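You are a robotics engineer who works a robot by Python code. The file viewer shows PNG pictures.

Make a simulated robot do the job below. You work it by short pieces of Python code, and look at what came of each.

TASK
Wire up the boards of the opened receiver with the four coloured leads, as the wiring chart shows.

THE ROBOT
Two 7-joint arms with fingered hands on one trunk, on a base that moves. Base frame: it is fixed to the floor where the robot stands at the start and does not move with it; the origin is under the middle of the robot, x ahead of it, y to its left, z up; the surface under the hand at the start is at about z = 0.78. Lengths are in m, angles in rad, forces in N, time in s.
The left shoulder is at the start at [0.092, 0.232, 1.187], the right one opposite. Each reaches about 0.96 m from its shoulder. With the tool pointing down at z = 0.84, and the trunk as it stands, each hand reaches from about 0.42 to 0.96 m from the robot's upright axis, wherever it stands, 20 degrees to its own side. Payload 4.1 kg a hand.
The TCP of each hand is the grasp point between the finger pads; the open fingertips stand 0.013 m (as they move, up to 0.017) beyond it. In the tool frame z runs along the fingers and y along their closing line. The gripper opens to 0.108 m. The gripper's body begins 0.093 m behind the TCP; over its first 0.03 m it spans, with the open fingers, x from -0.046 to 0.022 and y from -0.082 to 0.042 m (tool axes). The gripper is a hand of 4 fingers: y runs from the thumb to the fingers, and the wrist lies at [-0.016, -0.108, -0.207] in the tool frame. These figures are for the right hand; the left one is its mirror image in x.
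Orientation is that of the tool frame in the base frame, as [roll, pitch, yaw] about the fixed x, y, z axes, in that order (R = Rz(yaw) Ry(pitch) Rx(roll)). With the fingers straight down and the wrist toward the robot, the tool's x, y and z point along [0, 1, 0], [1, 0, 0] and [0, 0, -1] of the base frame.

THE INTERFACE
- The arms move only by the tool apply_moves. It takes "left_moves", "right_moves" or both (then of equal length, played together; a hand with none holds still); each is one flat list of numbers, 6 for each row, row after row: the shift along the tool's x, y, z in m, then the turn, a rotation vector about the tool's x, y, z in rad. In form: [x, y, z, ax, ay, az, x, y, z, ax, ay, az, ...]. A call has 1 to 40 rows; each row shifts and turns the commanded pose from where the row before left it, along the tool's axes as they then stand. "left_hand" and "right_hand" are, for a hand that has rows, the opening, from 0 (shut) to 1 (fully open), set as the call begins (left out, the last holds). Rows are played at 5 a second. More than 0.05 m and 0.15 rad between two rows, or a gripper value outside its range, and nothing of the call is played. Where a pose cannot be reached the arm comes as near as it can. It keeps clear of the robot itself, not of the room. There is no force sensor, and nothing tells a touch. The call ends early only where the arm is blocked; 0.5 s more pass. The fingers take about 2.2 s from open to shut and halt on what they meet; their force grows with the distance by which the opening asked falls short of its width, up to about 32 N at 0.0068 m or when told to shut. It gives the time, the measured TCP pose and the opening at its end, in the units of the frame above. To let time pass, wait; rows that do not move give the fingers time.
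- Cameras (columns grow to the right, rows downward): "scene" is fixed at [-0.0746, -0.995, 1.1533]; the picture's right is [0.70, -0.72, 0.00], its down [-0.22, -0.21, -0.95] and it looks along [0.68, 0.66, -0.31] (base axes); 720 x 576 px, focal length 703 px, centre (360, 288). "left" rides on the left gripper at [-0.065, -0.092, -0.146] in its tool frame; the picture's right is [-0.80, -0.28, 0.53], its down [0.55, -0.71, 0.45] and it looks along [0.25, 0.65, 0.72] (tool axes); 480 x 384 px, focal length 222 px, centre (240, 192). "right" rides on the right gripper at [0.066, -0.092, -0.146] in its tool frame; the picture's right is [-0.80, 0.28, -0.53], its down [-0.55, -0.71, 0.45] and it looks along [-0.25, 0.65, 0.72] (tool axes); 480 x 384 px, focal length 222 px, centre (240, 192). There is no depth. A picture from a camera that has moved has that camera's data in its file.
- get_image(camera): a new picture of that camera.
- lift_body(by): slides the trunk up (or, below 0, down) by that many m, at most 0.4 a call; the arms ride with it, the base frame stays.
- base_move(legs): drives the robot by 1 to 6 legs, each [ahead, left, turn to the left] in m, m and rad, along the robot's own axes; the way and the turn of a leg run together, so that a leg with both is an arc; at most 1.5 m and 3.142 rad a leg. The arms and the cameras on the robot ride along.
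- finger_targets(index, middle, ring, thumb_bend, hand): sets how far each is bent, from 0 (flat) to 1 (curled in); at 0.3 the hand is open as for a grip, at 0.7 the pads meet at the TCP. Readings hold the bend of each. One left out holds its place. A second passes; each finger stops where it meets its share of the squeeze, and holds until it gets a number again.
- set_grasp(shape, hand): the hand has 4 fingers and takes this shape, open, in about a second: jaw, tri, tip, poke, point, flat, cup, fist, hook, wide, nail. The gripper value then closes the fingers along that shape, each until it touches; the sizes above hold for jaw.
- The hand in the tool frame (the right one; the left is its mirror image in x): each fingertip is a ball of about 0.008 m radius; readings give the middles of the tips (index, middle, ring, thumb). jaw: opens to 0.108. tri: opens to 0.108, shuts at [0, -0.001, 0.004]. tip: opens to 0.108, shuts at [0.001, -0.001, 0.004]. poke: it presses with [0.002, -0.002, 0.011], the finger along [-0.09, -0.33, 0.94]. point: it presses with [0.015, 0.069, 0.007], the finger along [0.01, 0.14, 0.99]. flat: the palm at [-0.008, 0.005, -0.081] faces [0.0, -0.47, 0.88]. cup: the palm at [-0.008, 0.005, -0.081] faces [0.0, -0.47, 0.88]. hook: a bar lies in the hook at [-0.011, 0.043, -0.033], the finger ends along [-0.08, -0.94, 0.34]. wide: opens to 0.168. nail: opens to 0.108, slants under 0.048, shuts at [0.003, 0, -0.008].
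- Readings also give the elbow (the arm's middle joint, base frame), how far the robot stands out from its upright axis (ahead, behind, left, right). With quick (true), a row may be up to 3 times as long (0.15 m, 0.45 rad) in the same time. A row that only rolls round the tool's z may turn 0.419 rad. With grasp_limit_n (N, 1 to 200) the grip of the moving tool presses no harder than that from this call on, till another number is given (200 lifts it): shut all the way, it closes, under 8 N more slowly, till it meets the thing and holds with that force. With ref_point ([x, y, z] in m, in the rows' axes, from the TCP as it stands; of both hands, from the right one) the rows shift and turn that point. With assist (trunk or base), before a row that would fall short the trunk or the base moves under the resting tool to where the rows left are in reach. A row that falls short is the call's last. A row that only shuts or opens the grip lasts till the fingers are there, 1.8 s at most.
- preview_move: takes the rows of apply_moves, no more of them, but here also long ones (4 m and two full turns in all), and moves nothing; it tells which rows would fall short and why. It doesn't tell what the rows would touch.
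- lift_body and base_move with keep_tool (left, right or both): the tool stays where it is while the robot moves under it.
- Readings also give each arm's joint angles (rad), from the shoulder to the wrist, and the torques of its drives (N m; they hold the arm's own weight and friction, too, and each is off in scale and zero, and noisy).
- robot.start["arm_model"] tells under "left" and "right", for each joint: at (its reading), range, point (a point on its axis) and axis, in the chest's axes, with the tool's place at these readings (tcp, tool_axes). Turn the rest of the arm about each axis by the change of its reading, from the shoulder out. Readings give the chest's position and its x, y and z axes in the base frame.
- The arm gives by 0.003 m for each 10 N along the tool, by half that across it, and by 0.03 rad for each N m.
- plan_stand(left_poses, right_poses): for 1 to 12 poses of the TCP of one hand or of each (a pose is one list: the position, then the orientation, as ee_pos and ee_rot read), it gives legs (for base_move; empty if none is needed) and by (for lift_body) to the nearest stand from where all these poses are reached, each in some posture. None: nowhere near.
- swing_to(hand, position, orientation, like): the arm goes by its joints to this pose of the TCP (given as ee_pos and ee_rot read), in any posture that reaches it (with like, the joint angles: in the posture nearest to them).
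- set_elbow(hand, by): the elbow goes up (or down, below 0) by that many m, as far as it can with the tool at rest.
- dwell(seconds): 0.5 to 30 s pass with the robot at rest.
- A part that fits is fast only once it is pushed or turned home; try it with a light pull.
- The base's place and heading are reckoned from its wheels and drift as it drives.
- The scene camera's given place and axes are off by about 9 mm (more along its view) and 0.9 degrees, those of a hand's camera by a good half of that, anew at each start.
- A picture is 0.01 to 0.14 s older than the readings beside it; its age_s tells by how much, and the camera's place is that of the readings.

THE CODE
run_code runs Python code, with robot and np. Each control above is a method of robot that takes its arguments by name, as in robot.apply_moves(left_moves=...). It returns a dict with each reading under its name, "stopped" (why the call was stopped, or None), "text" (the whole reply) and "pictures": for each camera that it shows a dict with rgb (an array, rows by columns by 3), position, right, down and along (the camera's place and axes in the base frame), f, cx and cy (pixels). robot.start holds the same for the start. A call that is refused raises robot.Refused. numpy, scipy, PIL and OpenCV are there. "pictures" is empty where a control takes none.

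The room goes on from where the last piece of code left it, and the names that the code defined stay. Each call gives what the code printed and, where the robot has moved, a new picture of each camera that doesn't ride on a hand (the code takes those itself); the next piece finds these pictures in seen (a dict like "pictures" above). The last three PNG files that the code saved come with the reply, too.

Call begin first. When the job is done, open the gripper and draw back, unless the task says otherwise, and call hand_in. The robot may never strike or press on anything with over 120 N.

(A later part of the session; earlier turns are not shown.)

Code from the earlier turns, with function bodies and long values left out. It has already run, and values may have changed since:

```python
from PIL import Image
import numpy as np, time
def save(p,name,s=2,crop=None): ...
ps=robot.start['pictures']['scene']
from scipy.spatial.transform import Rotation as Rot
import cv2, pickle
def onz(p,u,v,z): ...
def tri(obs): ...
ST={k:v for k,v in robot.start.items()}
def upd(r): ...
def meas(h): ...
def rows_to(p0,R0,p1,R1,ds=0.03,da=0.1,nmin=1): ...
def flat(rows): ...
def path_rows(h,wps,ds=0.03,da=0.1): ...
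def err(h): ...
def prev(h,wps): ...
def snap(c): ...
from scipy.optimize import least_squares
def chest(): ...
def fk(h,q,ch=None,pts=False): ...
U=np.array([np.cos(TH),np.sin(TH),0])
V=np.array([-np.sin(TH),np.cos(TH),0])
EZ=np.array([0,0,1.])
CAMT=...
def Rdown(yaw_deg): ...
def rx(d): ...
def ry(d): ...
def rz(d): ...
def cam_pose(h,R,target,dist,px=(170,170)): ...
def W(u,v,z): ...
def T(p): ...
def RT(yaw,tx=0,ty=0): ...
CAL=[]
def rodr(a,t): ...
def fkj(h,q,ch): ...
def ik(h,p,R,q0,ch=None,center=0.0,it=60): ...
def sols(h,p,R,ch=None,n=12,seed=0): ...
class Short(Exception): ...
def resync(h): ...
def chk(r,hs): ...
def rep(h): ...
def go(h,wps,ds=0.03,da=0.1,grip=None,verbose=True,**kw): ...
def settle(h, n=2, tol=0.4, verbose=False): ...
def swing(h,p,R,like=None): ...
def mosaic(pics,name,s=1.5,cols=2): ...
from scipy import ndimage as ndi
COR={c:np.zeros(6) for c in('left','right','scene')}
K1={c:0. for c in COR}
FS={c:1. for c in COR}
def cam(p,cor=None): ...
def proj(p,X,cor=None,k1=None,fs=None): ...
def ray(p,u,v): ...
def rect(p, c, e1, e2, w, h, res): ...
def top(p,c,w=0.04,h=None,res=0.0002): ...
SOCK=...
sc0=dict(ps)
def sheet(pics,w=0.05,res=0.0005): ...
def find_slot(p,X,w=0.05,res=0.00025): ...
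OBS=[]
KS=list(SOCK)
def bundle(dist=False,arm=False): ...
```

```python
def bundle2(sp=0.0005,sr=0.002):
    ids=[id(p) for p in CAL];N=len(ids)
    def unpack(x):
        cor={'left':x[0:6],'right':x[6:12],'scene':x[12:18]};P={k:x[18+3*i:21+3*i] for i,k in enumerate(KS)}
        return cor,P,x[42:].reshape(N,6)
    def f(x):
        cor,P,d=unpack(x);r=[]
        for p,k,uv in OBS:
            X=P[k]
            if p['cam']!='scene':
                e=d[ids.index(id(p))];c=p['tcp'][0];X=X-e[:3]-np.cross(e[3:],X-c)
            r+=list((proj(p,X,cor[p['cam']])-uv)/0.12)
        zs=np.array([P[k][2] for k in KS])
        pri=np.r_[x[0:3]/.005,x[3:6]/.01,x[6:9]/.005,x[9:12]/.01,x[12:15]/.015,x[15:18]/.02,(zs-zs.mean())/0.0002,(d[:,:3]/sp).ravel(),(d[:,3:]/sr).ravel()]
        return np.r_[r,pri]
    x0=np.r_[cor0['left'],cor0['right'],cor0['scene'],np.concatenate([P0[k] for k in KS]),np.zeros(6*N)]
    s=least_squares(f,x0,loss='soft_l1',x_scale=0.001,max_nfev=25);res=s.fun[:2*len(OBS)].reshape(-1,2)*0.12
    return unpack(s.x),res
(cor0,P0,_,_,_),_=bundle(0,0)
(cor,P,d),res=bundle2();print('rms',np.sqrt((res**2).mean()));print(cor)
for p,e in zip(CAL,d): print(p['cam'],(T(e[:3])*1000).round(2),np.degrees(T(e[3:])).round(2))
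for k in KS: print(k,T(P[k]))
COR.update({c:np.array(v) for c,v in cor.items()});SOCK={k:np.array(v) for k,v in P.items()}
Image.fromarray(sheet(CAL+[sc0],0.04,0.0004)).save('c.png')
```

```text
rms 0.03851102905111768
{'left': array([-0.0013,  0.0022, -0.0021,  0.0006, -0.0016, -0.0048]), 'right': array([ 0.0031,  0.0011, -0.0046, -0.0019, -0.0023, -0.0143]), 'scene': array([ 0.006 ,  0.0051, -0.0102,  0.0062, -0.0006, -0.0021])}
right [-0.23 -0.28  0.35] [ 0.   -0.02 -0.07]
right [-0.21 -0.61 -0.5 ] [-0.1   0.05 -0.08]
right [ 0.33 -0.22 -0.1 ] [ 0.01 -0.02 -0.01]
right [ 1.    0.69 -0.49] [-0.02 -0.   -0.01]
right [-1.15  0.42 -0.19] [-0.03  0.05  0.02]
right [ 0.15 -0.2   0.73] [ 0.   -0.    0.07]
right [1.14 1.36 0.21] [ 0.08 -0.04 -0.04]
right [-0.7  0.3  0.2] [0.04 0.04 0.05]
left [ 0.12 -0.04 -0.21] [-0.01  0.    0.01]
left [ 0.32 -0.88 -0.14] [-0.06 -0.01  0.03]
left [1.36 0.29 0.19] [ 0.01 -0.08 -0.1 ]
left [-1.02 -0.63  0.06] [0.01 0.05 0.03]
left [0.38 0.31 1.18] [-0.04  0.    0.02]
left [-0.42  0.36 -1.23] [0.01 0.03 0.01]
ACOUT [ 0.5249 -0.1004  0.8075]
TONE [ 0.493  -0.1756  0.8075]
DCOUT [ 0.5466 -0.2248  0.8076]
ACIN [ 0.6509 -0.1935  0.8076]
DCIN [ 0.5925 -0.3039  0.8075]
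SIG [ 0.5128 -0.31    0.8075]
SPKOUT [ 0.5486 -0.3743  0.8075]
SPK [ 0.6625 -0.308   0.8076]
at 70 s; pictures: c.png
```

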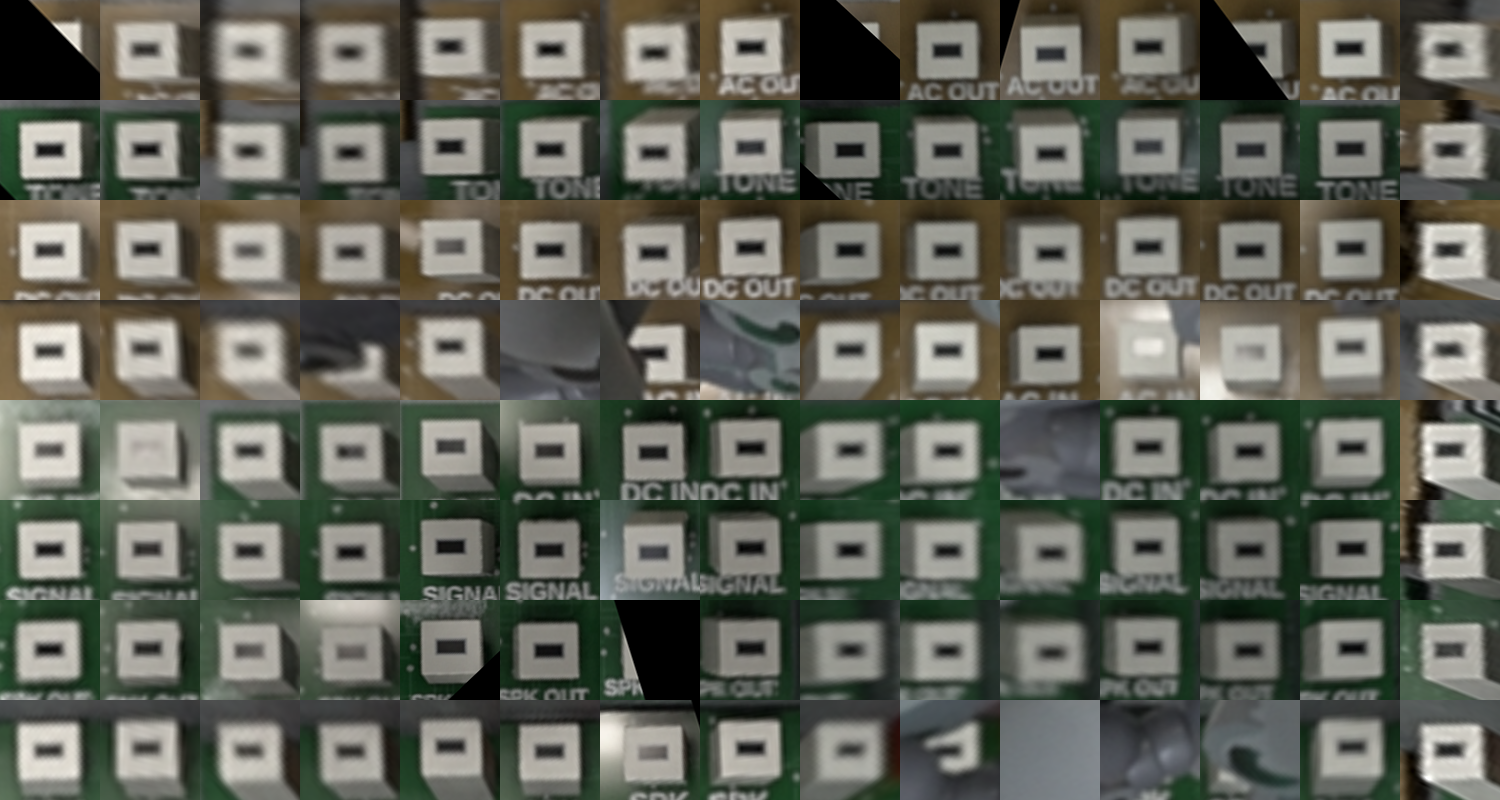

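```python
def cam(p,cor=None):
    c=COR[p['cam']] if cor is None else cor
    R=np.array([p['right'],p['down'],p['along']]).T
    o=np.array(p['position'])+R@c[:3];R=R@cv2.Rodrigues(np.array(c[3:6]))[0]
    if 'd' in p:
        D=cv2.Rodrigues(np.array(p['d'][3:]))[0];c0=p['tcp'][0] if 'tcp' in p else o
        o=c0+D@(o-c0)+p['d'][:3];R=D@R
    return o,R
def tcp_of(p):
    c,R=p['tcp']
    # exact pose from the picture's camera data
    Rc=np.array([p['right'],p['down'],p['along']]).T;C=CAMT[p['cam']]
    R=Rc@C['R'].T;u_,_,vt=np.linalg.svd(R);R=u_@vt;c1=np.array(p['position'])-R@C['p']
    if 'd' in p:
        D=cv2.Rodrigues(np.array(p['d'][3:]))[0];return c+D@(c1-c)+p['d'][:3],D@R
    return c1,R
USED=set()
def refine(p,verbose=True,w=0.034,thr=0.93):
    p.pop('d',None);ob=[]
    for it in range(2):
        ob=[]
        for k,X in SOCK.items():
            if k in USED: continue
            o,R=cam(p)
            if (X-o)@R[:,2]<0.03: continue
            uv,q=find_slot(p,X,w)
            if q>thr: ob.append((k,uv))
        if not ob:
            if verbose: print(p['cam'],'no sockets');return 0
            return 0
        def f(d):
            p['d']=d;return np.r_[np.concatenate([(proj(p,SOCK[k])-uv)/0.08 for k,uv in ob]),d[:3]/0.001,d[3:]/0.0015]
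        s=least_squares(f,np.zeros(6),loss='soft_l1',x_scale=0.001);p['d']=s.x
    if verbose: print(p['cam'],[k for k,_ in ob],'d',(T(s.x[:3])*1000).round(2),np.degrees(T(s.x[3:])).round(2),'rms %.2f'%(np.sqrt((s.fun[:-6]**2).mean())*0.08))
    return len(ob)
# better nominal mounts from all pictures
for h in('left','right'):
    ps_=[p for p in CAL if p['cam']==h]
    CAMT[h]=dict(p=np.mean([p['tcp'][1].T@(p['position']-p['tcp'][0]) for p in ps_],0),R=Rot.from_matrix([p['tcp'][1].T@np.array([p['right'],p['down'],p['along']]).T for p in ps_]).mean().as_matrix());print(CAMT[h])
for p in CAL: refine(p)
def crop(p,X,half=25,s=8):
    u,v=proj(p,X);x0,y0=int(round(u))-half,int(round(v))-half
    im=Image.fromarray(p['rgb']).crop((x0,y0,x0+2*half,y0+2*half)).resize((2*half*s,2*half*s),Image.BICUBIC)
    return np.array(im),(x0,y0,s)
X=W(.479,-.456,.787)
ims=[crop(p,X) for p in (CAL[0],CAL[1],CAL[2],CAL[3],sc0,CAL[13])];print([i[1] for i in ims])
mosaic([i[0] for i in ims],'c.png',1,3)
```

```text
{'p': array([-0.0658, -0.0919, -0.1451]), 'R': array([[-0.7973,  0.5495,  0.2497],
       [-0.283 , -0.7058,  0.6494],
       [ 0.5331,  0.4471,  0.7183]])}
{'p': array([ 0.0654, -0.0917, -0.1458]), 'R': array([[-0.7981, -0.5485, -0.2493],
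       [ 0.2826, -0.7062,  0.6491],
       [-0.5321,  0.4476,  0.7187]])}
right ['TONE', 'DCOUT', 'ACIN', 'DCIN', 'SIG', 'SPKOUT', 'SPK'] d [-0.32 -0.28  0.44] [ 0.   -0.04 -0.08] rms 0.04
right ['ACOUT', 'TONE', 'DCOUT', 'ACIN', 'SIG', 'SPKOUT', 'SPK'] d [-0.25 -0.81 -0.83] [-0.02  0.02 -0.07] rms 0.03
right ['ACOUT', 'TONE', 'DCOUT', 'ACIN', 'DCIN', 'SIG', 'SPKOUT', 'SPK'] d [ 0.45 -0.25 -0.21] [ 0.04 -0.01 -0.  ] rms 0.03
right ['ACOUT', 'TONE', 'DCOUT', 'DCIN', 'SIG', 'SPKOUT', 'SPK'] d [ 1.21  0.77 -0.75] [-0.    0.04  0.  ] rms 0.04
right ['ACOUT', 'TONE', 'DCOUT', 'ACIN', 'DCIN', 'SIG', 'SPKOUT', 'SPK'] d [-1.16  0.42 -0.2 ] [-0.02  0.05  0.02] rms 0.03
right ['ACOUT', 'TONE', 'DCOUT', 'DCIN', 'SIG', 'SPKOUT', 'SPK'] d [ 0.15 -0.2   0.76] [ 0.   -0.01  0.07] rms 0.04
right ['ACOUT', 'TONE', 'DCOUT', 'DCIN', 'SIG', 'SPK'] d [1.18 1.42 0.24] [ 0.05 -0.02 -0.03] rms 0.07
right ['ACOUT', 'TONE', 'DCOUT', 'DCIN', 'SIG', 'SPKOUT', 'SPK'] d [-0.84  0.36  0.24] [ 0.03 -0.02  0.06] rms 0.02
left ['TONE', 'DCOUT', 'ACIN', 'DCIN', 'SIG', 'SPKOUT', 'SPK'] d [ 0.13 -0.05 -0.24] [-0.01  0.    0.01] rms 0.02
left ['ACOUT', 'TONE', 'DCOUT', 'ACIN', 'DCIN', 'SIG', 'SPKOUT'] d [ 0.35 -0.91 -0.16] [-0.04  0.01  0.03] rms 0.02
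left ['ACOUT', 'TONE', 'DCOUT', 'ACIN', 'SIG', 'SPKOUT'] d [1.4  0.14 0.14] [ 0.08 -0.07 -0.12] rms 0.02
left ['ACOUT', 'TONE', 'DCOUT', 'DCIN', 'SIG', 'SPKOUT'] d [-1.08 -0.71  0.09] [0.03 0.02 0.02] rms 0.02
left ['TONE', 'DCOUT', 'ACIN', 'DCIN', 'SIG', 'SPKOUT'] d [0.38 0.34 1.25] [-0.05 -0.    0.02] rms 0.08
left ['ACOUT', 'TONE', 'DCOUT', 'ACIN', 'DCIN', 'SIG', 'SPKOUT', 'SPK'] d [-0.44  0.41 -1.26] [-0.01  0.02  0.01] rms 0.04
[(172, 272, 8), (84, 282, 8), (8, 216, 8), (2, 231, 8), (285, 476, 8), (389, -18, 8)]
at 70 s; pictures: c.png
```

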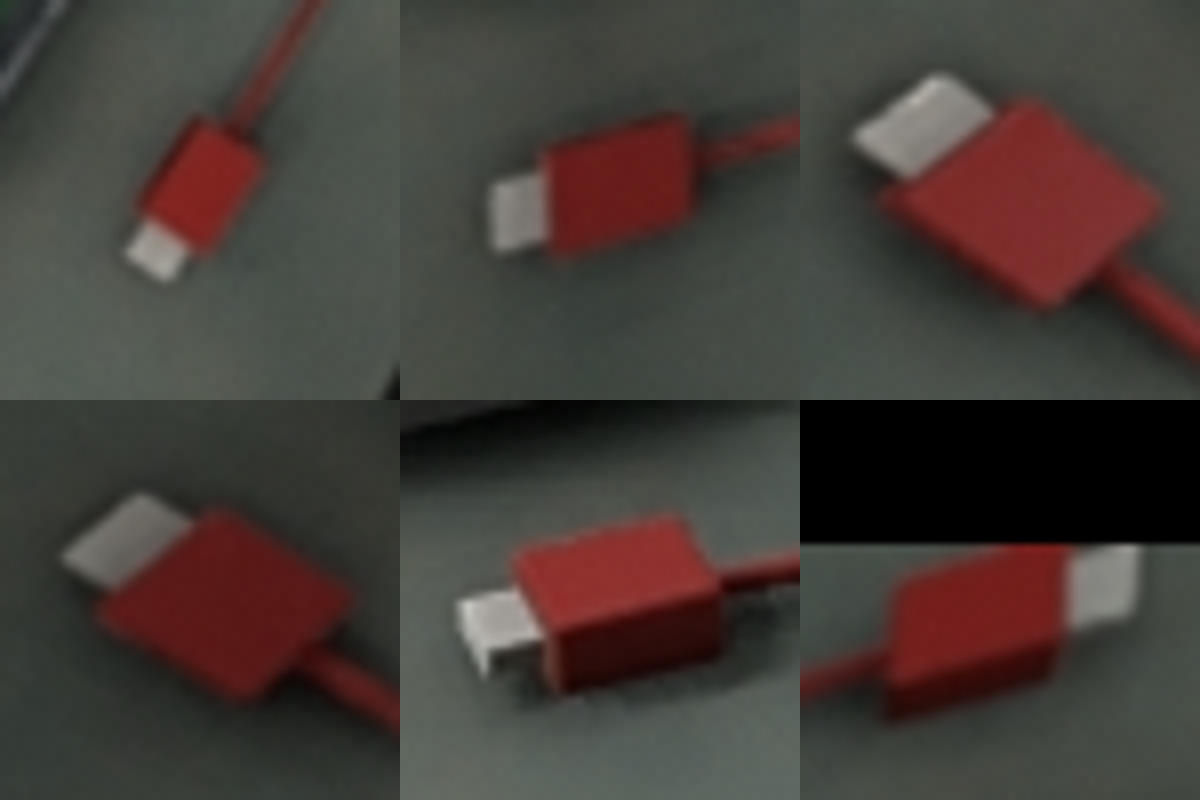

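```python
def cpx(info,x,y,ox=0,oy=0): return np.array([info[0]+(x-ox)/info[2],info[1]+(y-oy)/info[2]])
I=[i[1] for i in ims]
# corner code: (part, sa, sw, st): a toward tip, w toward +V, t up
ob=[(sc0,cpx(I[4],x,y,400,400),c) for (x,y),c in [((514,555),('b',1,1,1)),((555,628),('b',1,-1,1)),((722,592),('b',-1,-1,1)),((680,514),('b',-1,1,1)),((560,694),('b',1,-1,-1)),((723,656),('b',-1,-1,-1)),((456,600),('t',1,1,1)),((485,648),('t',1,-1,1)),((487,677),('t',1,-1,-1))]]
ob+=[(CAL[2],cpx(I[2],x,y,800,0),c) for (x,y),c in [((1030,95),('b',1,1,1)),((1167,205),('b',-1,1,1)),((1048,308),('b',-1,-1,1)),((942,68),('t',1,1,1)),((876,203),('b',1,-1,-1))]]
ob+=[(CAL[0],cpx(I[0],x,y),c) for (x,y),c in [((205,121),('b',-1,1,1)),((269,160),('b',-1,-1,1)),((207,258),('b',1,-1,1)),((168,285),('t',1,-1,1))]]
ob+=[(CAL[1],cpx(I[1],x,y,400,0),c) for (x,y),c in [((690,117),('b',-1,1,1)),((696,215),('b',-1,-1,1)),((554,262),('b',1,-1,1)),((494,254),('t',1,-1,1))]]
def f(x):
    c=x[:3];a=np.array([np.cos(x[3]),np.sin(x[3]),0]);w=np.cross(a,EZ);L,Wd,Th,l,wd,th=x[4:]
    r=[]
    for p,uv,(k,sa,sw,st) in ob:
        X=c+(a*sa*L/2+w*sw*Wd/2+EZ*st*Th/2 if k=='b' else a*(L/2+l)+w*sw*wd/2+EZ*st*th/2)
        r+=list(proj(p,X)-uv)
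    return np.array(r)
s=least_squares(f,np.r_[X,np.radians(158),.02,.016,.01,.008,.011,.005],x_scale=0.001)
print(T(s.x[:3]),np.degrees(s.x[3]),s.x[4:]*1000,np.abs(s.fun).max(),s.fun.std())
# orthophotos
im=np.hstack([top(CAL[i],W(.66,-.33,.79),0.40,0.52,0.0006)[0] for i in (1,11)]);Image.fromarray(im).save('c.png')
```

```text
[ 0.4819 -0.4546  0.7846] 156.80719787830182 [19.3979 15.284   8.2899  7.5124  9.9944  3.5759] 0.613801929409135 0.262161034649551
at 70 s; pictures: c.png
```

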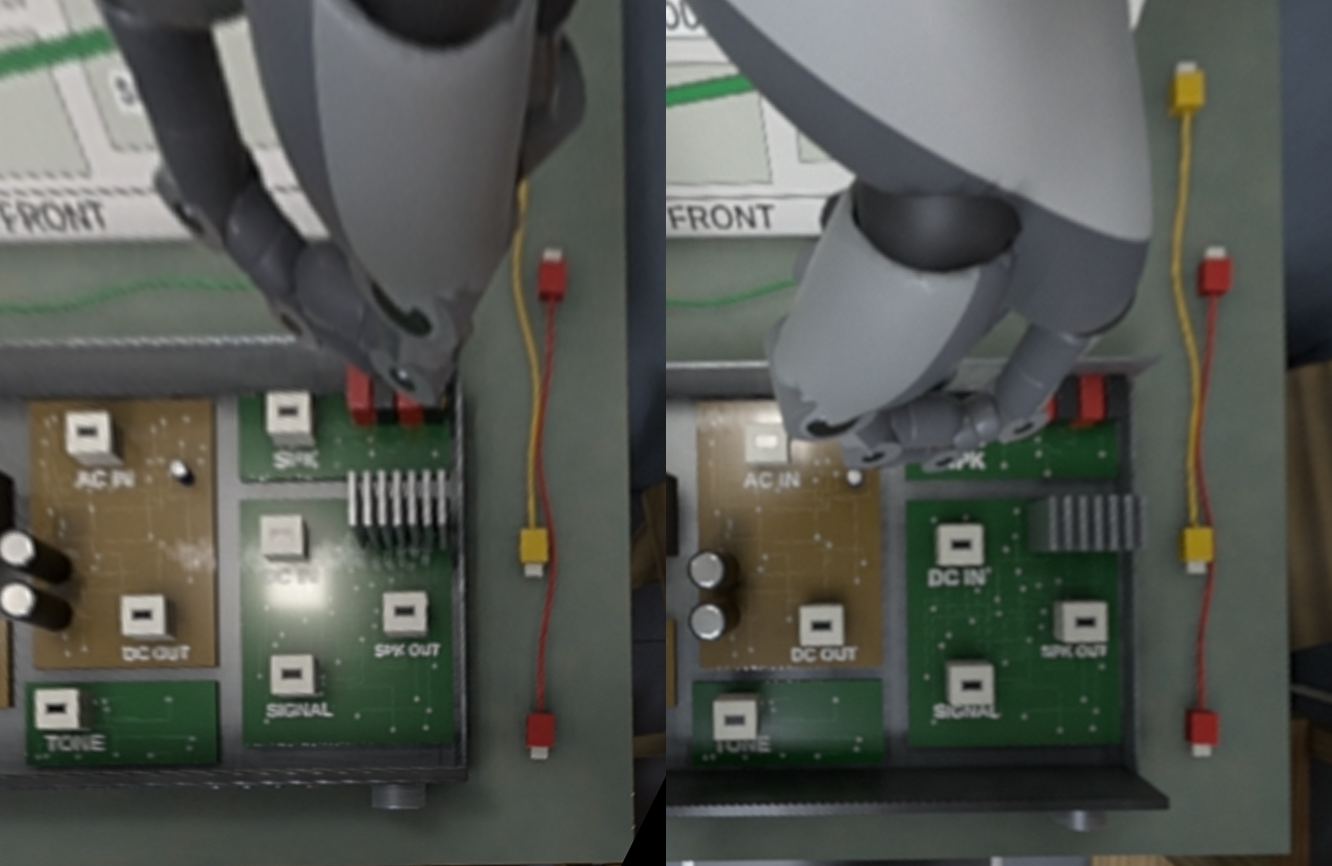

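```python
HS=np.array([[0,-.015,.003,.009],[-.003,-.04,-.025,.013],[-.005,-.05,-.06,.016],[-.005,-.05,-.10,.022],[.001,.015,.003,.009],[.005,.035,-.015,.012],[.01,.05,-.04,.013],[.012,.045,-.09,.015],[-.012,.03,-.045,.015],[-.03,.03,-.05,.015],[-.03,0,-.055,.011],[-.012,.015,-.11,.035],[-.012,-.03,-.125,.04],[-.016,-.075,-.165,.042],[-.016,-.108,-.207,.06],[.07,-.10,-.155,.022]])
def spheres(h,p,R):
    S=HS.copy()
    if h=='left': S[:,0]*=-1
    return p+S[:,:3]@R.T,S[:,3]
def hh(pl_,Rl,pr_,Rr):
    a,ra=spheres('left',pl_,Rl);b,rb=spheres('right',pr_,Rr)
    D=np.linalg.norm(a[:,None]-b[None],axis=2)-ra[:,None]-rb[None];i=np.unravel_index(D.argmin(),D.shape);return round(D.min(),3),int(i[0]),int(i[1])
pR=W(.62,-.33,.93);RR=RT(90,0,-65)
RL=RT(-90,25,0);pL=cam_pose('left',RL,pR-0.03*RR[:,2],0.15,(350,130));print(T(pL),hh(pL,RL,pR,RR))
o=pL+RL@CAMT['left']['p'];print(T(o),RR.T@(o-pR))
for h,p,R in(('left',pL,RL),('right',pR,RR)): print(ik(h,p,R,ST[h+'_joint angles'])[:3])
```

```text
[ 0.6976 -0.3157  0.9126] (np.float64(0.051), 6, 0)
[ 0.6318 -0.2938  1.0829] [-0.1436  0.0362 -0.0539]
(array([ 1.4382,  0.1176, -1.1692,  0.621 , -1.6205,  1.3576,  2.2906]), np.float64(3.4302769090603875e-06), np.float64(0.5189902426630214))
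(array([ 1.6065,  0.9581, -2.4192,  2.0982, -0.857 , -0.9492,  1.286 ]), np.float64(9.045541883557911e-05), np.float64(0.14642421533615346))
at 70 s; pictures: none, as the robot has not moved
```

```python
go('left',[(W(.62,-.08,1.0),RT(-90,15,0))])
upd(robot.set_elbow(hand='right',by=-0.12));rep('right');print(T(np.array(ST['right_elbow'])))
pR=W(.60,-.29,.93);RR=RT(90,0,-60)
RL=RT(-90,20,10);pL=cam_pose('left',RL,pR-0.02*RR[:,2],0.14,(355,140));print(T(pL),hh(pL,RL,pR,RR))
o=pL+RL@CAMT['left']['p'];print(T(o),RR.T@(o-pR))
upd(robot.set_grasp(shape='tip',hand='right'))
go('right',[(pR,RR)],grip=0.17)
print(T(np.array(ST['right_elbow'])),ST['right_fingertips'])
print(ik('left',pL,RL,ST['left_joint angles'])[:3])
```

```text
left uvz [ 0.6201 -0.0796  0.9991] err [ 0.1  0.4 -0.9] deg [-0.07  0.   -0.06] gap 0.0 q [ 1.21  0.89 -1.01  1.53 -1.44  1.38  2.4 ]
right uvz [ 0.6005 -0.5017  1.0001] err [ 0.5 -1.7  0.1] deg [ 0.03  0.09 -0.03] gap 0.0001 q [ 0.87  1.37 -0.91  1.69 -1.07  1.07  1.86]
[ 0.2968 -0.794   1.203 ]
[ 0.6889 -0.2935  0.9188] (np.float64(0.062), 5, 0)
[ 0.5989 -0.2522  1.0738] [-0.124   0.0378 -0.0729]
right uvz [ 0.5981 -0.2884  0.9268] err [-1.9  1.6 -3.2] deg [ 0.05 -0.16 -0.01] gap 0.0193 q [ 0.56  0.89 -0.74  2.22 -2.68  0.78  2.56]
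[ 0.3192 -0.7149  1.0176] [[0.0014, 0.0105, 0.0018], [-0.0099, -0.0038, -0.0521], [-0.0271, -0.0079, -0.0608], [0.001, -0.0122, 0.0011]]
(array([ 1.3706,  0.317 , -1.1809,  1.0303, -1.7053,  1.2181,  2.4103]), np.float64(8.235109547158684e-07), np.float64(0.5916463897936404))
at 76 s; pictures: scene
```

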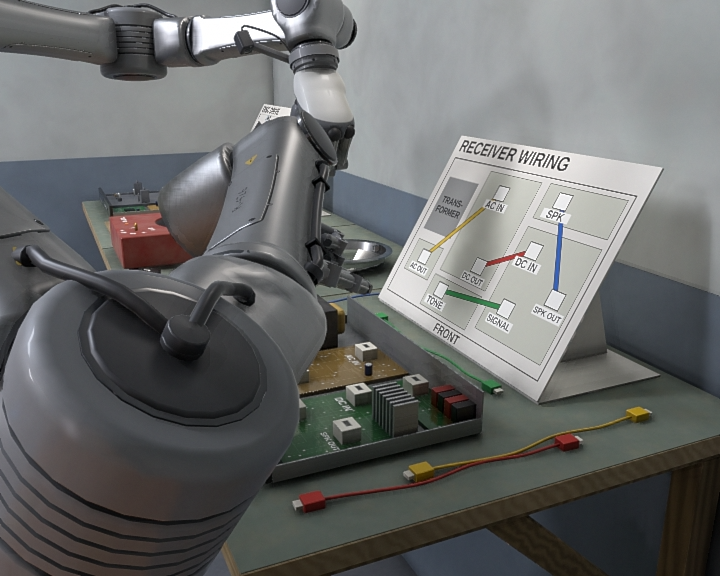

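```python
go('left',[(pL+0.08*V+0.03*EZ,RL),(pL,RL)])
def toolview(p,h,w=0.08,hh_=0.08,res=0.00015,z0=-0.02,marks=True):
    c,R=meas(h);im,X=rect(p,c+z0*R[:,2],R[:,1],R[:,2],w,hh_,res);im=im.copy()
    for t in ST[h+'_fingertips']:
        cv2.circle(im,(int((t[1]+w/2)/res),int((t[2]-z0+hh_/2)/res)),int(0.008/res),(255,255,0),1)
    cv2.drawMarker(im,(int(w/2/res),int((-z0+hh_/2)/res)),(255,0,0),0,12,1)
    return im
a=snap('left');i1=toolview(a,'right');save(a,'l.png',2)
upd(robot.set_grasp(shape='nail',hand='right'));go('right',[(None,None)],grip=0.17);upd(robot.dwell(seconds=1.5));print(ST['right_fingertips'],ST['right_finger_gap'])
b=snap('left');i2=toolview(b,'right')
mosaic([i1,i2],'c.png',1.3)
```

```text
left uvz [ 0.6888 -0.2921  0.9192] err [-0.1  1.4  0.4] deg [-0.08 -0.    0.17] gap 0.0 q [ 1.37  0.33 -1.18  1.05 -1.71  1.22  2.43]
right uvz [ 0.5979 -0.2903  0.9272] err [-2.1 -0.3 -2.8] deg [ 0.05 -0.16 -0.01] gap 0.0183 q [ 0.56  0.89 -0.74  2.22 -2.68  0.79  2.56]
[[0.0025, 0.0171, -0.0072], [-0.009, -0.0038, -0.0506], [-0.0268, -0.0085, -0.0597], [0.0009, -0.0168, -0.0091]] 0.0183
at 84 s; pictures: scene, l.png, c.png
```

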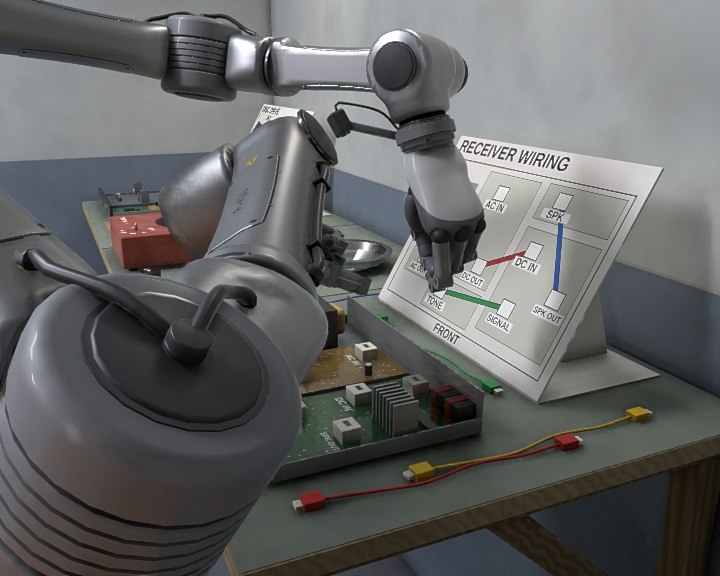

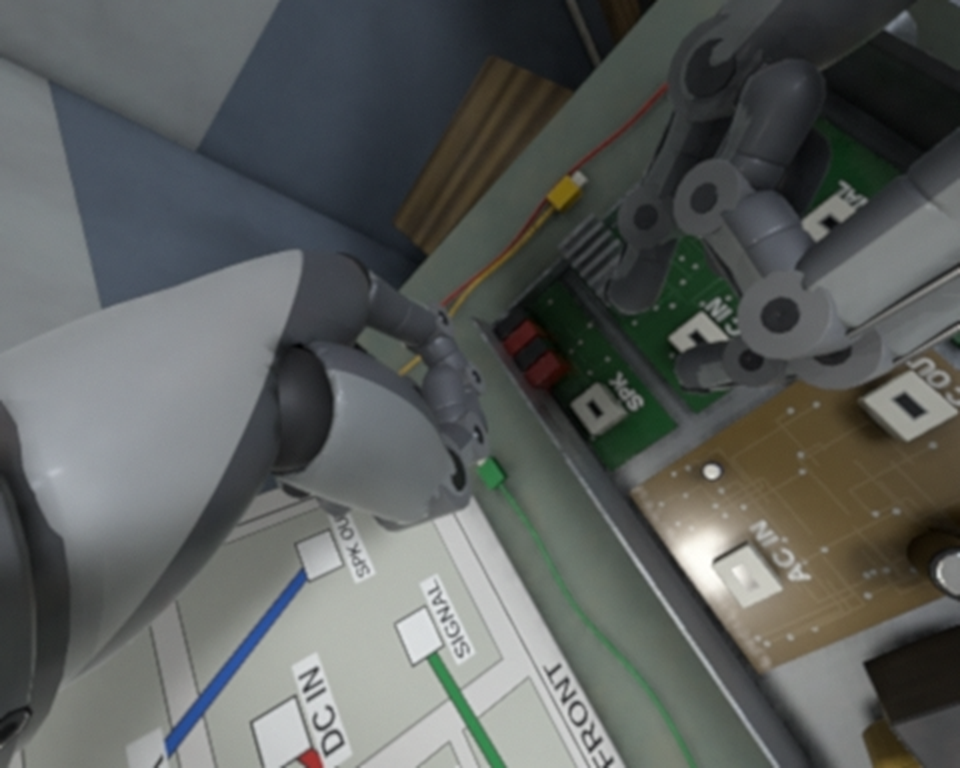

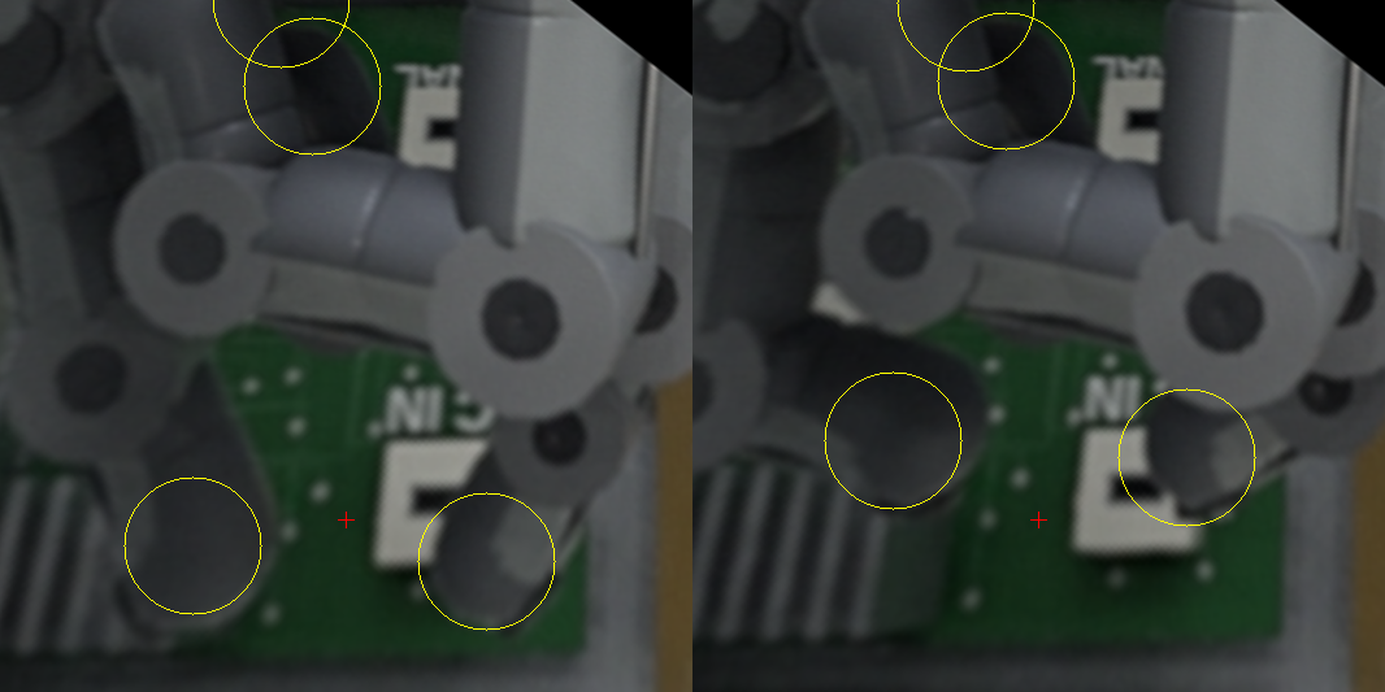

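```python
def S_(x,y): return (sc0,160+x/2.5,250+y/2.5)
def C7(x,y): return (CAL[7],(x-720)/1.5,(y-576)/1.5)
for k,o in {'panelTL':[S_(68,171),C7(872,683)],'rearTL':[S_(472,116),C7(1148,746)],'trFL':[S_(313,121),C7(1043,724)],'trRL':[S_(395,112),C7(1096,730)],'trFR':[S_(358,153),C7(1031,820)],'trRR':[S_(443,143),C7(1089,825)],'cap1':[S_(313,220),C7(981,841)],'cap2':[S_(364,212),C7(1015,846)],'hsLF':[S_(531,346),C7(993,1078)],'hsRR':[S_(645,376),C7(1023,1146)],'termLF':[S_(678,346),C7(1082,1062)],'chartBR':[(sc0,540,402),C7(1198,1090)],'chartBL':[(sc0,378,298),C7(1221,698)]}.items():
    X,r=tri(o);print(k,T(X),r)
def on_plane(p,u,v,n,d):
    o,r=ray(p,u,v);return o+r*(d-o@n)/(r@n)
print('chart top R',T(on_plane(sc0,663,168,V,-0.375)),'chart top L',T(on_plane(sc0,463,136,V,0.04)))
print('panel R',T(onz(*S_(262,476),0.826)),T(onz(*S_(268,582),0.781)),'rear R',T(onz(*S_(808,352),0.826)),'wall',T(onz(*S_(803,456),0.781)),T(on_plane(*S_(800,425),V,-0.405)))
im=top(CAL[7],W(.62,-.18,.8075),0.56,0.40,0.0004)[0].copy()
for i in range(-8,3):
    x=int((0.28-(i*0.05+0.18))/0.0004);cv2.line(im,(x,0),(x,im.shape[0]),(255,255,0),1);cv2.putText(im,'%.2f'%(i*.05),(x+2,12),0,0.45,(255,255,0))
for i in range(9,17):
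    y=int((0.2-(i*0.05-0.62))/0.0004);cv2.line(im,(0,y),(im.shape[1],y),(255,255,0),1);cv2.putText(im,'%.2f'%(i*.05),(2,y-2),0,0.45,(255,255,0))
Image.fromarray(im).save('c.png')
```

```text
panelTL [ 0.449  -0.0541  0.8282] [array([-0. , -0.1]), array([0., 0.])]
rearTL [ 0.6834 -0.0562  0.8294] [array([-0.4, -0. ]), array([0.4, 0.2])]
trFL [ 0.5852 -0.0636  0.8414] [array([0.6, 0. ]), array([-0.6, -0.4])]
trRL [ 0.633  -0.0583  0.8392] [array([-1.4, -0.1]), array([1.3, 0.9])]
trFR [ 0.5851 -0.1465  0.8492] [array([2.1, 0. ]), array([-2.1, -1.2])]
trRR [ 0.6325 -0.1428  0.8473] [array([ 1. , -0.2]), array([-0.9, -0.5])]
cap1 [ 0.5507 -0.1658  0.8244] [array([-0.1, -0.1]), array([0.1, 0. ])]
cap2 [ 0.5782 -0.1656  0.8244] [array([-0. , -0.1]), array([0., 0.])]
hsLF [ 0.5888 -0.3455  0.826 ] [array([-0.8,  0.1]), array([0.7, 0.4])]
hsRR [ 0.6184 -0.3922  0.8273] [array([-0.9,  0.2]), array([0.8, 0.5])]
termLF [ 0.6626 -0.3396  0.8087] [array([-1.8,  0.6]), array([1.5, 0.9])]
chartBR [ 0.7895 -0.3727  0.7819] [array([-0.9,  0.6]), array([0.9, 0.5])]
chartBL [0.7802 0.0464 0.7834] [array([ 0.2, -0.1]), array([-0.2, -0.1])]
chart top R [ 0.9318 -0.375   1.0443] chart top L [0.927  0.04   1.0442]
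panel R [ 0.4543 -0.4055  0.826 ] [ 0.455  -0.4049  0.781 ] rear R [ 0.6946 -0.3972  0.826 ] wall [ 0.6907 -0.4037  0.781 ] [ 0.6874 -0.405   0.797 ]
at 84 s; pictures: c.png
```

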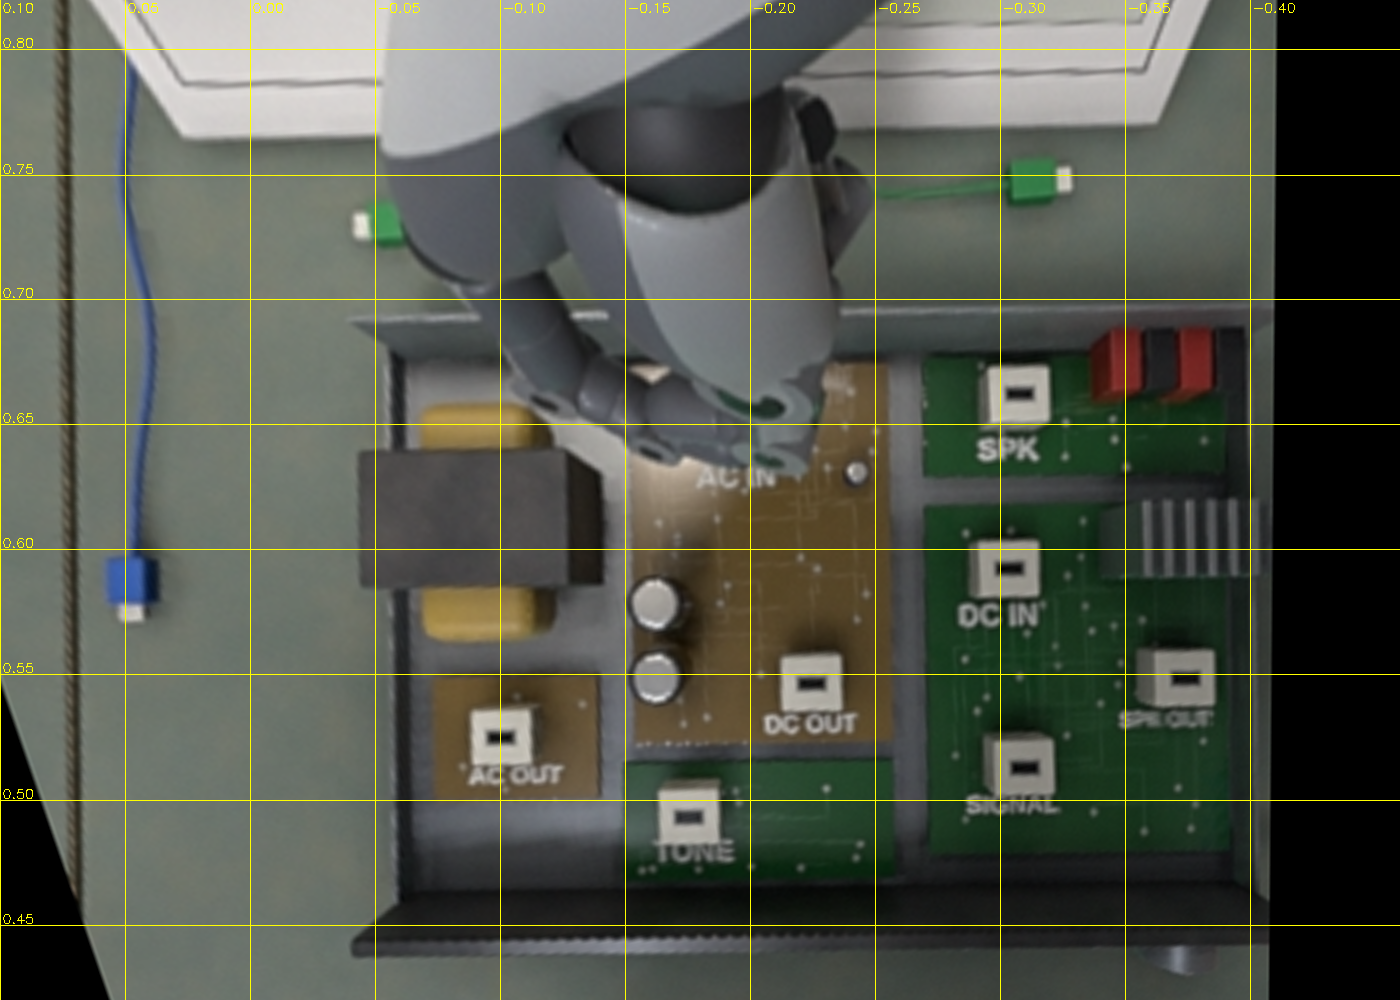

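```python
ZT=0.7803
BOX={'panel':(.448,.459,-.406,-.054,.829),'rear':(.682,.692,-.405,-.054,.829),'floor':(.45,.69,-.405,-.054,.792),'wallR':(.45,.69,-.405,-.400,.80),'wallL':(.45,.69,-.059,-.054,.80),'trafo':(.585,.633,-.141,-.065,.843),'wind':(.565,.655,-.125,-.075,.832),'caps':(.54,.59,-.177,-.155,.825),'sink':(.588,.619,-.394,-.34,.827),'term':(.66,.685,-.395,-.338,.811),'table':(.395,1.02,-.512,2,ZT)}
for k,X in SOCK.items():
    t=T(X);BOX['s'+k]=(t[0]-.011,t[0]+.011,t[1]-.012,t[1]+.012,t[2])
HS=np.array([[.001,-.018,.002,.0098],[0,-.031,-.017,.0135],[-.003,-.04,-.04,.013],[-.005,-.048,-.062,.016],[-.005,-.048,-.10,.021],
 [.001,.016,.004,.008],[.003,.026,-.011,.0105],[.007,.04,-.033,.0125],[.011,.043,-.06,.012],[.012,.045,-.09,.014],
 [-.012,.034,-.036,.012],[-.011,.003,-.038,.010],[-.032,.026,-.041,.012],[-.031,0,-.046,.011],[-.036,.035,-.07,.013],[-.036,.04,-.095,.014],[-.012,.015,-.11,.033],[-.012,-.03,-.125,.038],[-.016,-.075,-.165,.042],[-.016,-.108,-.207,.06],[.07,-.099,-.154,.02]])
HN=['thT','thIP','thP','thMCP','thB','ixT','ixDIP','ixPIP','ixP','ixMCP','mPIP','mDIP','rPIP','rDIP','rP','rMCP','palm','palm2','flange','wrist','cam']
def clear(h,p,R,n=4,opening=0.0,skip=()):
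    S=HS.copy();S[:3,1]-=opening*np.array([.5,.4,.25]);S[5:8,1]+=opening*np.array([.5,.4,.25])
    if h=='left': S[:,0]*=-1
    X=T(p+S[:,:3]@R.T);out=[]
    for k,(u0,u1,v0,v1,zt) in BOX.items():
        if k in skip: continue
        zb=0.74
        d=np.sqrt(np.maximum(0,np.maximum(u0-X[:,0],X[:,0]-u1))**2+np.maximum(0,np.maximum(v0-X[:,1],X[:,1]-v1))**2+np.maximum(0,np.maximum(X[:,2]-zt,zb-X[:,2]))**2)-S[:,3]
        for i in np.argsort(d)[:2]: out.append((round(d[i]*1000,1),k,HN[i]))
    e=np.array([.145,.264]);L=np.linalg.norm(e);e/=L
    rel=np.c_[X[:,0]-.783,X[:,2]-.78];s_=np.clip(rel@e,0,L);d=np.sqrt(((rel-s_[:,None]*e)**2).sum(1)+np.maximum(0,np.maximum(-.375-X[:,1],X[:,1]-.046))**2)-S[:,3]
    i=d.argmin();out.append((round(d[i]*1000,1),'chart',HN[i]))
    return [(float(a),b,c) for a,b,c in sorted(out)[:n]]
DIM=np.array([.020,.016,.009,.008,.0105,.004])
CH={'red':np.array([1,-.5,-.5]),'yellow':np.array([.5,.5,-1]),'green':np.array([-.6,1,-.4]),'blue':np.array([-.7,-.3,1])}
# plug frame columns: width, thickness, axis (toward the blade)
def boxes(D): return [(np.zeros(3),np.array([D[1],D[2],D[0]])/2),(np.array([0,0,(D[0]+D[3])/2]),np.array([D[4],D[5],D[3]])/2)]
def hit(o,X,c,hs):
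    d=X-o;d=np.where(np.abs(d)<1e-9,1e-9,d);t0=(c-hs-o)/d;t1=(c+hs-o)/d
    a=np.minimum(t0,t1).max();b=np.maximum(t0,t1).min();return a<b and a<0.999 and b>0
def edges(o,D,ns=7,sil=True):
    B=boxes(D);out=[]
    for bi,(c,hs) in enumerate(B):
        for ax in range(3):
            j,k=[a for a in range(3) if a!=ax]
            for sj in(-1,1):
                for sk in(-1,1):
                    fj=(o[j]-c[j])*sj>hs[j];fk=(o[k]-c[k])*sk>hs[k]
                    if not(fj or fk) or (sil and fj and fk): continue
                    if bi==1 and((j==2 and sj<0) or(k==2 and sk<0)): continue
                    n=ns if bi==0 else max(4,ns*2//3)
                    for t in np.linspace(-.75,.75,n) if sil else np.linspace(-1,1,n):
                        s=np.zeros(3);s[ax]=t;s[j]=sj;s[k]=sk
                        if not hit(o,c+s*hs,*B[1-bi]): out.append((bi,s,ax))
    return out
def epts(E,D):
    B=boxes(D);return np.array([B[b][0]+s*B[b][1] for b,s,_ in E])
def fit_plug(views,c,R,col,prior=None,fitdim=False,iters=5,rng=3.0,flat_=False,verbose=True,pw=(0.004,0.3)):
    # views: list of (picture, M, t): plug frame -> world is M@X+t
    D=DIM.copy();c=np.array(c,float);c0,R0=c.copy(),R.copy()
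    for it in range(iters):
        M_=[];r_=rng if it<iters-2 else min(rng,1.5)
        for p,M,t in views:
            Rw=M@R;cw=M@c+t;o=Rw.T@(cam(p)[0]-cw);E=edges(o,D);X=epts(E,D)
            uv=proj(p,cw+X@Rw.T);img=p['rgb'].astype(np.float32);Fc=img@CH[col];Fl=img.min(2)
            B=boxes(D);keep=[]
            for e,x,q in zip(E,X,uv):
                dx=np.zeros(3);dx[e[2]]=1e-3;tg=proj(p,cw+Rw@(x+dx))-q
                if np.linalg.norm(tg)<0.2: continue
                n=np.array([tg[1],-tg[0]])/np.linalg.norm(tg)
                if n@(q-proj(p,cw+Rw@B[e[0]][0]))<0: n=-n
                ss=np.arange(-r_-2,r_+2.01,0.25);P=q[None]+ss[:,None]*n-0.5
                if P.min()<1 or P[:,0].max()>img.shape[1]-2 or P[:,1].max()>img.shape[0]-2: continue
                F=ndi.map_coordinates(Fc if e[0]==0 else Fl,[P[:,1],P[:,0]],order=1)
                g=F[:-4]-F[4:];sm=ss[2:-2];g=np.where(np.abs(sm)<=r_,g,-1);i=g.argmax()
                if g[i]<(7 if e[0]==0 else 10) or abs(sm[i])>=r_-0.01: continue
                lo,hi=max(0,i-4),min(len(g),i+5);gg=np.maximum((F[:-4]-F[4:])[lo:hi]-0.4*g[i],0);s0=(gg*sm[lo:hi]).sum()/gg.sum()
                if e[0]==0 and F[max(0,i+2-5)]<18: continue
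                keep.append((e,q+s0*n,n))
            M_.append(keep)
        def f(x):
            Rn=cv2.Rodrigues(x[3:6])[0]@R;cn=c+x[:3];Dn=D+x[6:] if fitdim else D;r=[]
            for (p,M,t),kp in zip(views,M_):
                if not kp: continue
                X=epts([k[0] for k in kp],Dn);uv=proj(p,(cn+X@Rn.T)@M.T+t)
                r.append(((uv-np.array([k[1] for k in kp]))*np.array([k[2] for k in kp])).sum(1)/0.3)
            r.append((cn-c0)/pw[0]);r.append(cv2.Rodrigues(Rn@R0.T)[0].ravel()/pw[1])
            if flat_: r.append(np.array([Rn[2,0],Rn[2,2]])/0.003)
            if flat_==2: r.append([(cn[2]-ZT-Dn[2]/2)/0.0002])
            if prior: r.append(prior(cn,Rn))
            return np.concatenate(r)
        s=least_squares(f,np.zeros(12 if fitdim else 6),loss='cauchy' if it>1 else 'soft_l1',x_scale=[1e-3]*3+[.05]*3+([1e-3]*6 if fitdim else []),max_nfev=20)
        c=c+s.x[:3];R=cv2.Rodrigues(s.x[3:6])[0]@R
        if fitdim: D=D+s.x[6:]
    n=sum(map(len,M_));res=s.fun[:n]*0.3
    if verbose: print('pts',[len(m) for m in M_],'med res %.2f'%np.median(np.abs(res)),'inl',int((np.abs(res)<0.5).sum()))
    return (c,R,D) if fitdim else (c,R)
I3=np.eye(3);Z3=np.zeros(3)
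def overlay(p,c,R,half=25,s=8,draw=True,gain=1.0):
    im,(x0,y0,_)=crop(p,c,half,s);im=np.clip(im*gain,0,255).astype(np.uint8)
    if draw:
        o=R.T@(cam(p)[0]-c);E=edges(o,DIM,14,False)
        for q in proj(p,c+epts(E,DIM)@R.T): cv2.circle(im,(int((q[0]-x0)*s),int((q[1]-y0)*s)),1,(0,255,255),-1)
    return im
def Rflat(az):
    a=np.cos(np.radians(az))*U+np.sin(np.radians(az))*V;return np.array([np.cross(EZ,a),EZ,a]).T
vs=[CAL[0],CAL[1],CAL[2],CAL[3],sc0,CAL[11]]
c,R,D=fit_plug([(p,I3,Z3) for p in vs],W(.4819,-.4546,.7846),Rflat(179),'red',fitdim=True,flat_=True)
print(T(c),T(R[:,2]),D*1000)
mosaic([overlay(p,c,R) for p in vs],'c.png',1,3)
```

```text
pts [51, 35, 53, 40, 43, 54] med res 0.20 inl 233
[ 0.482  -0.4546  0.7861] [-0.9998  0.0202 -0.0015] [19.1403 15.4825  5.3948  7.5273 10.0626  0.2515]
at 84 s; pictures: c.png
```

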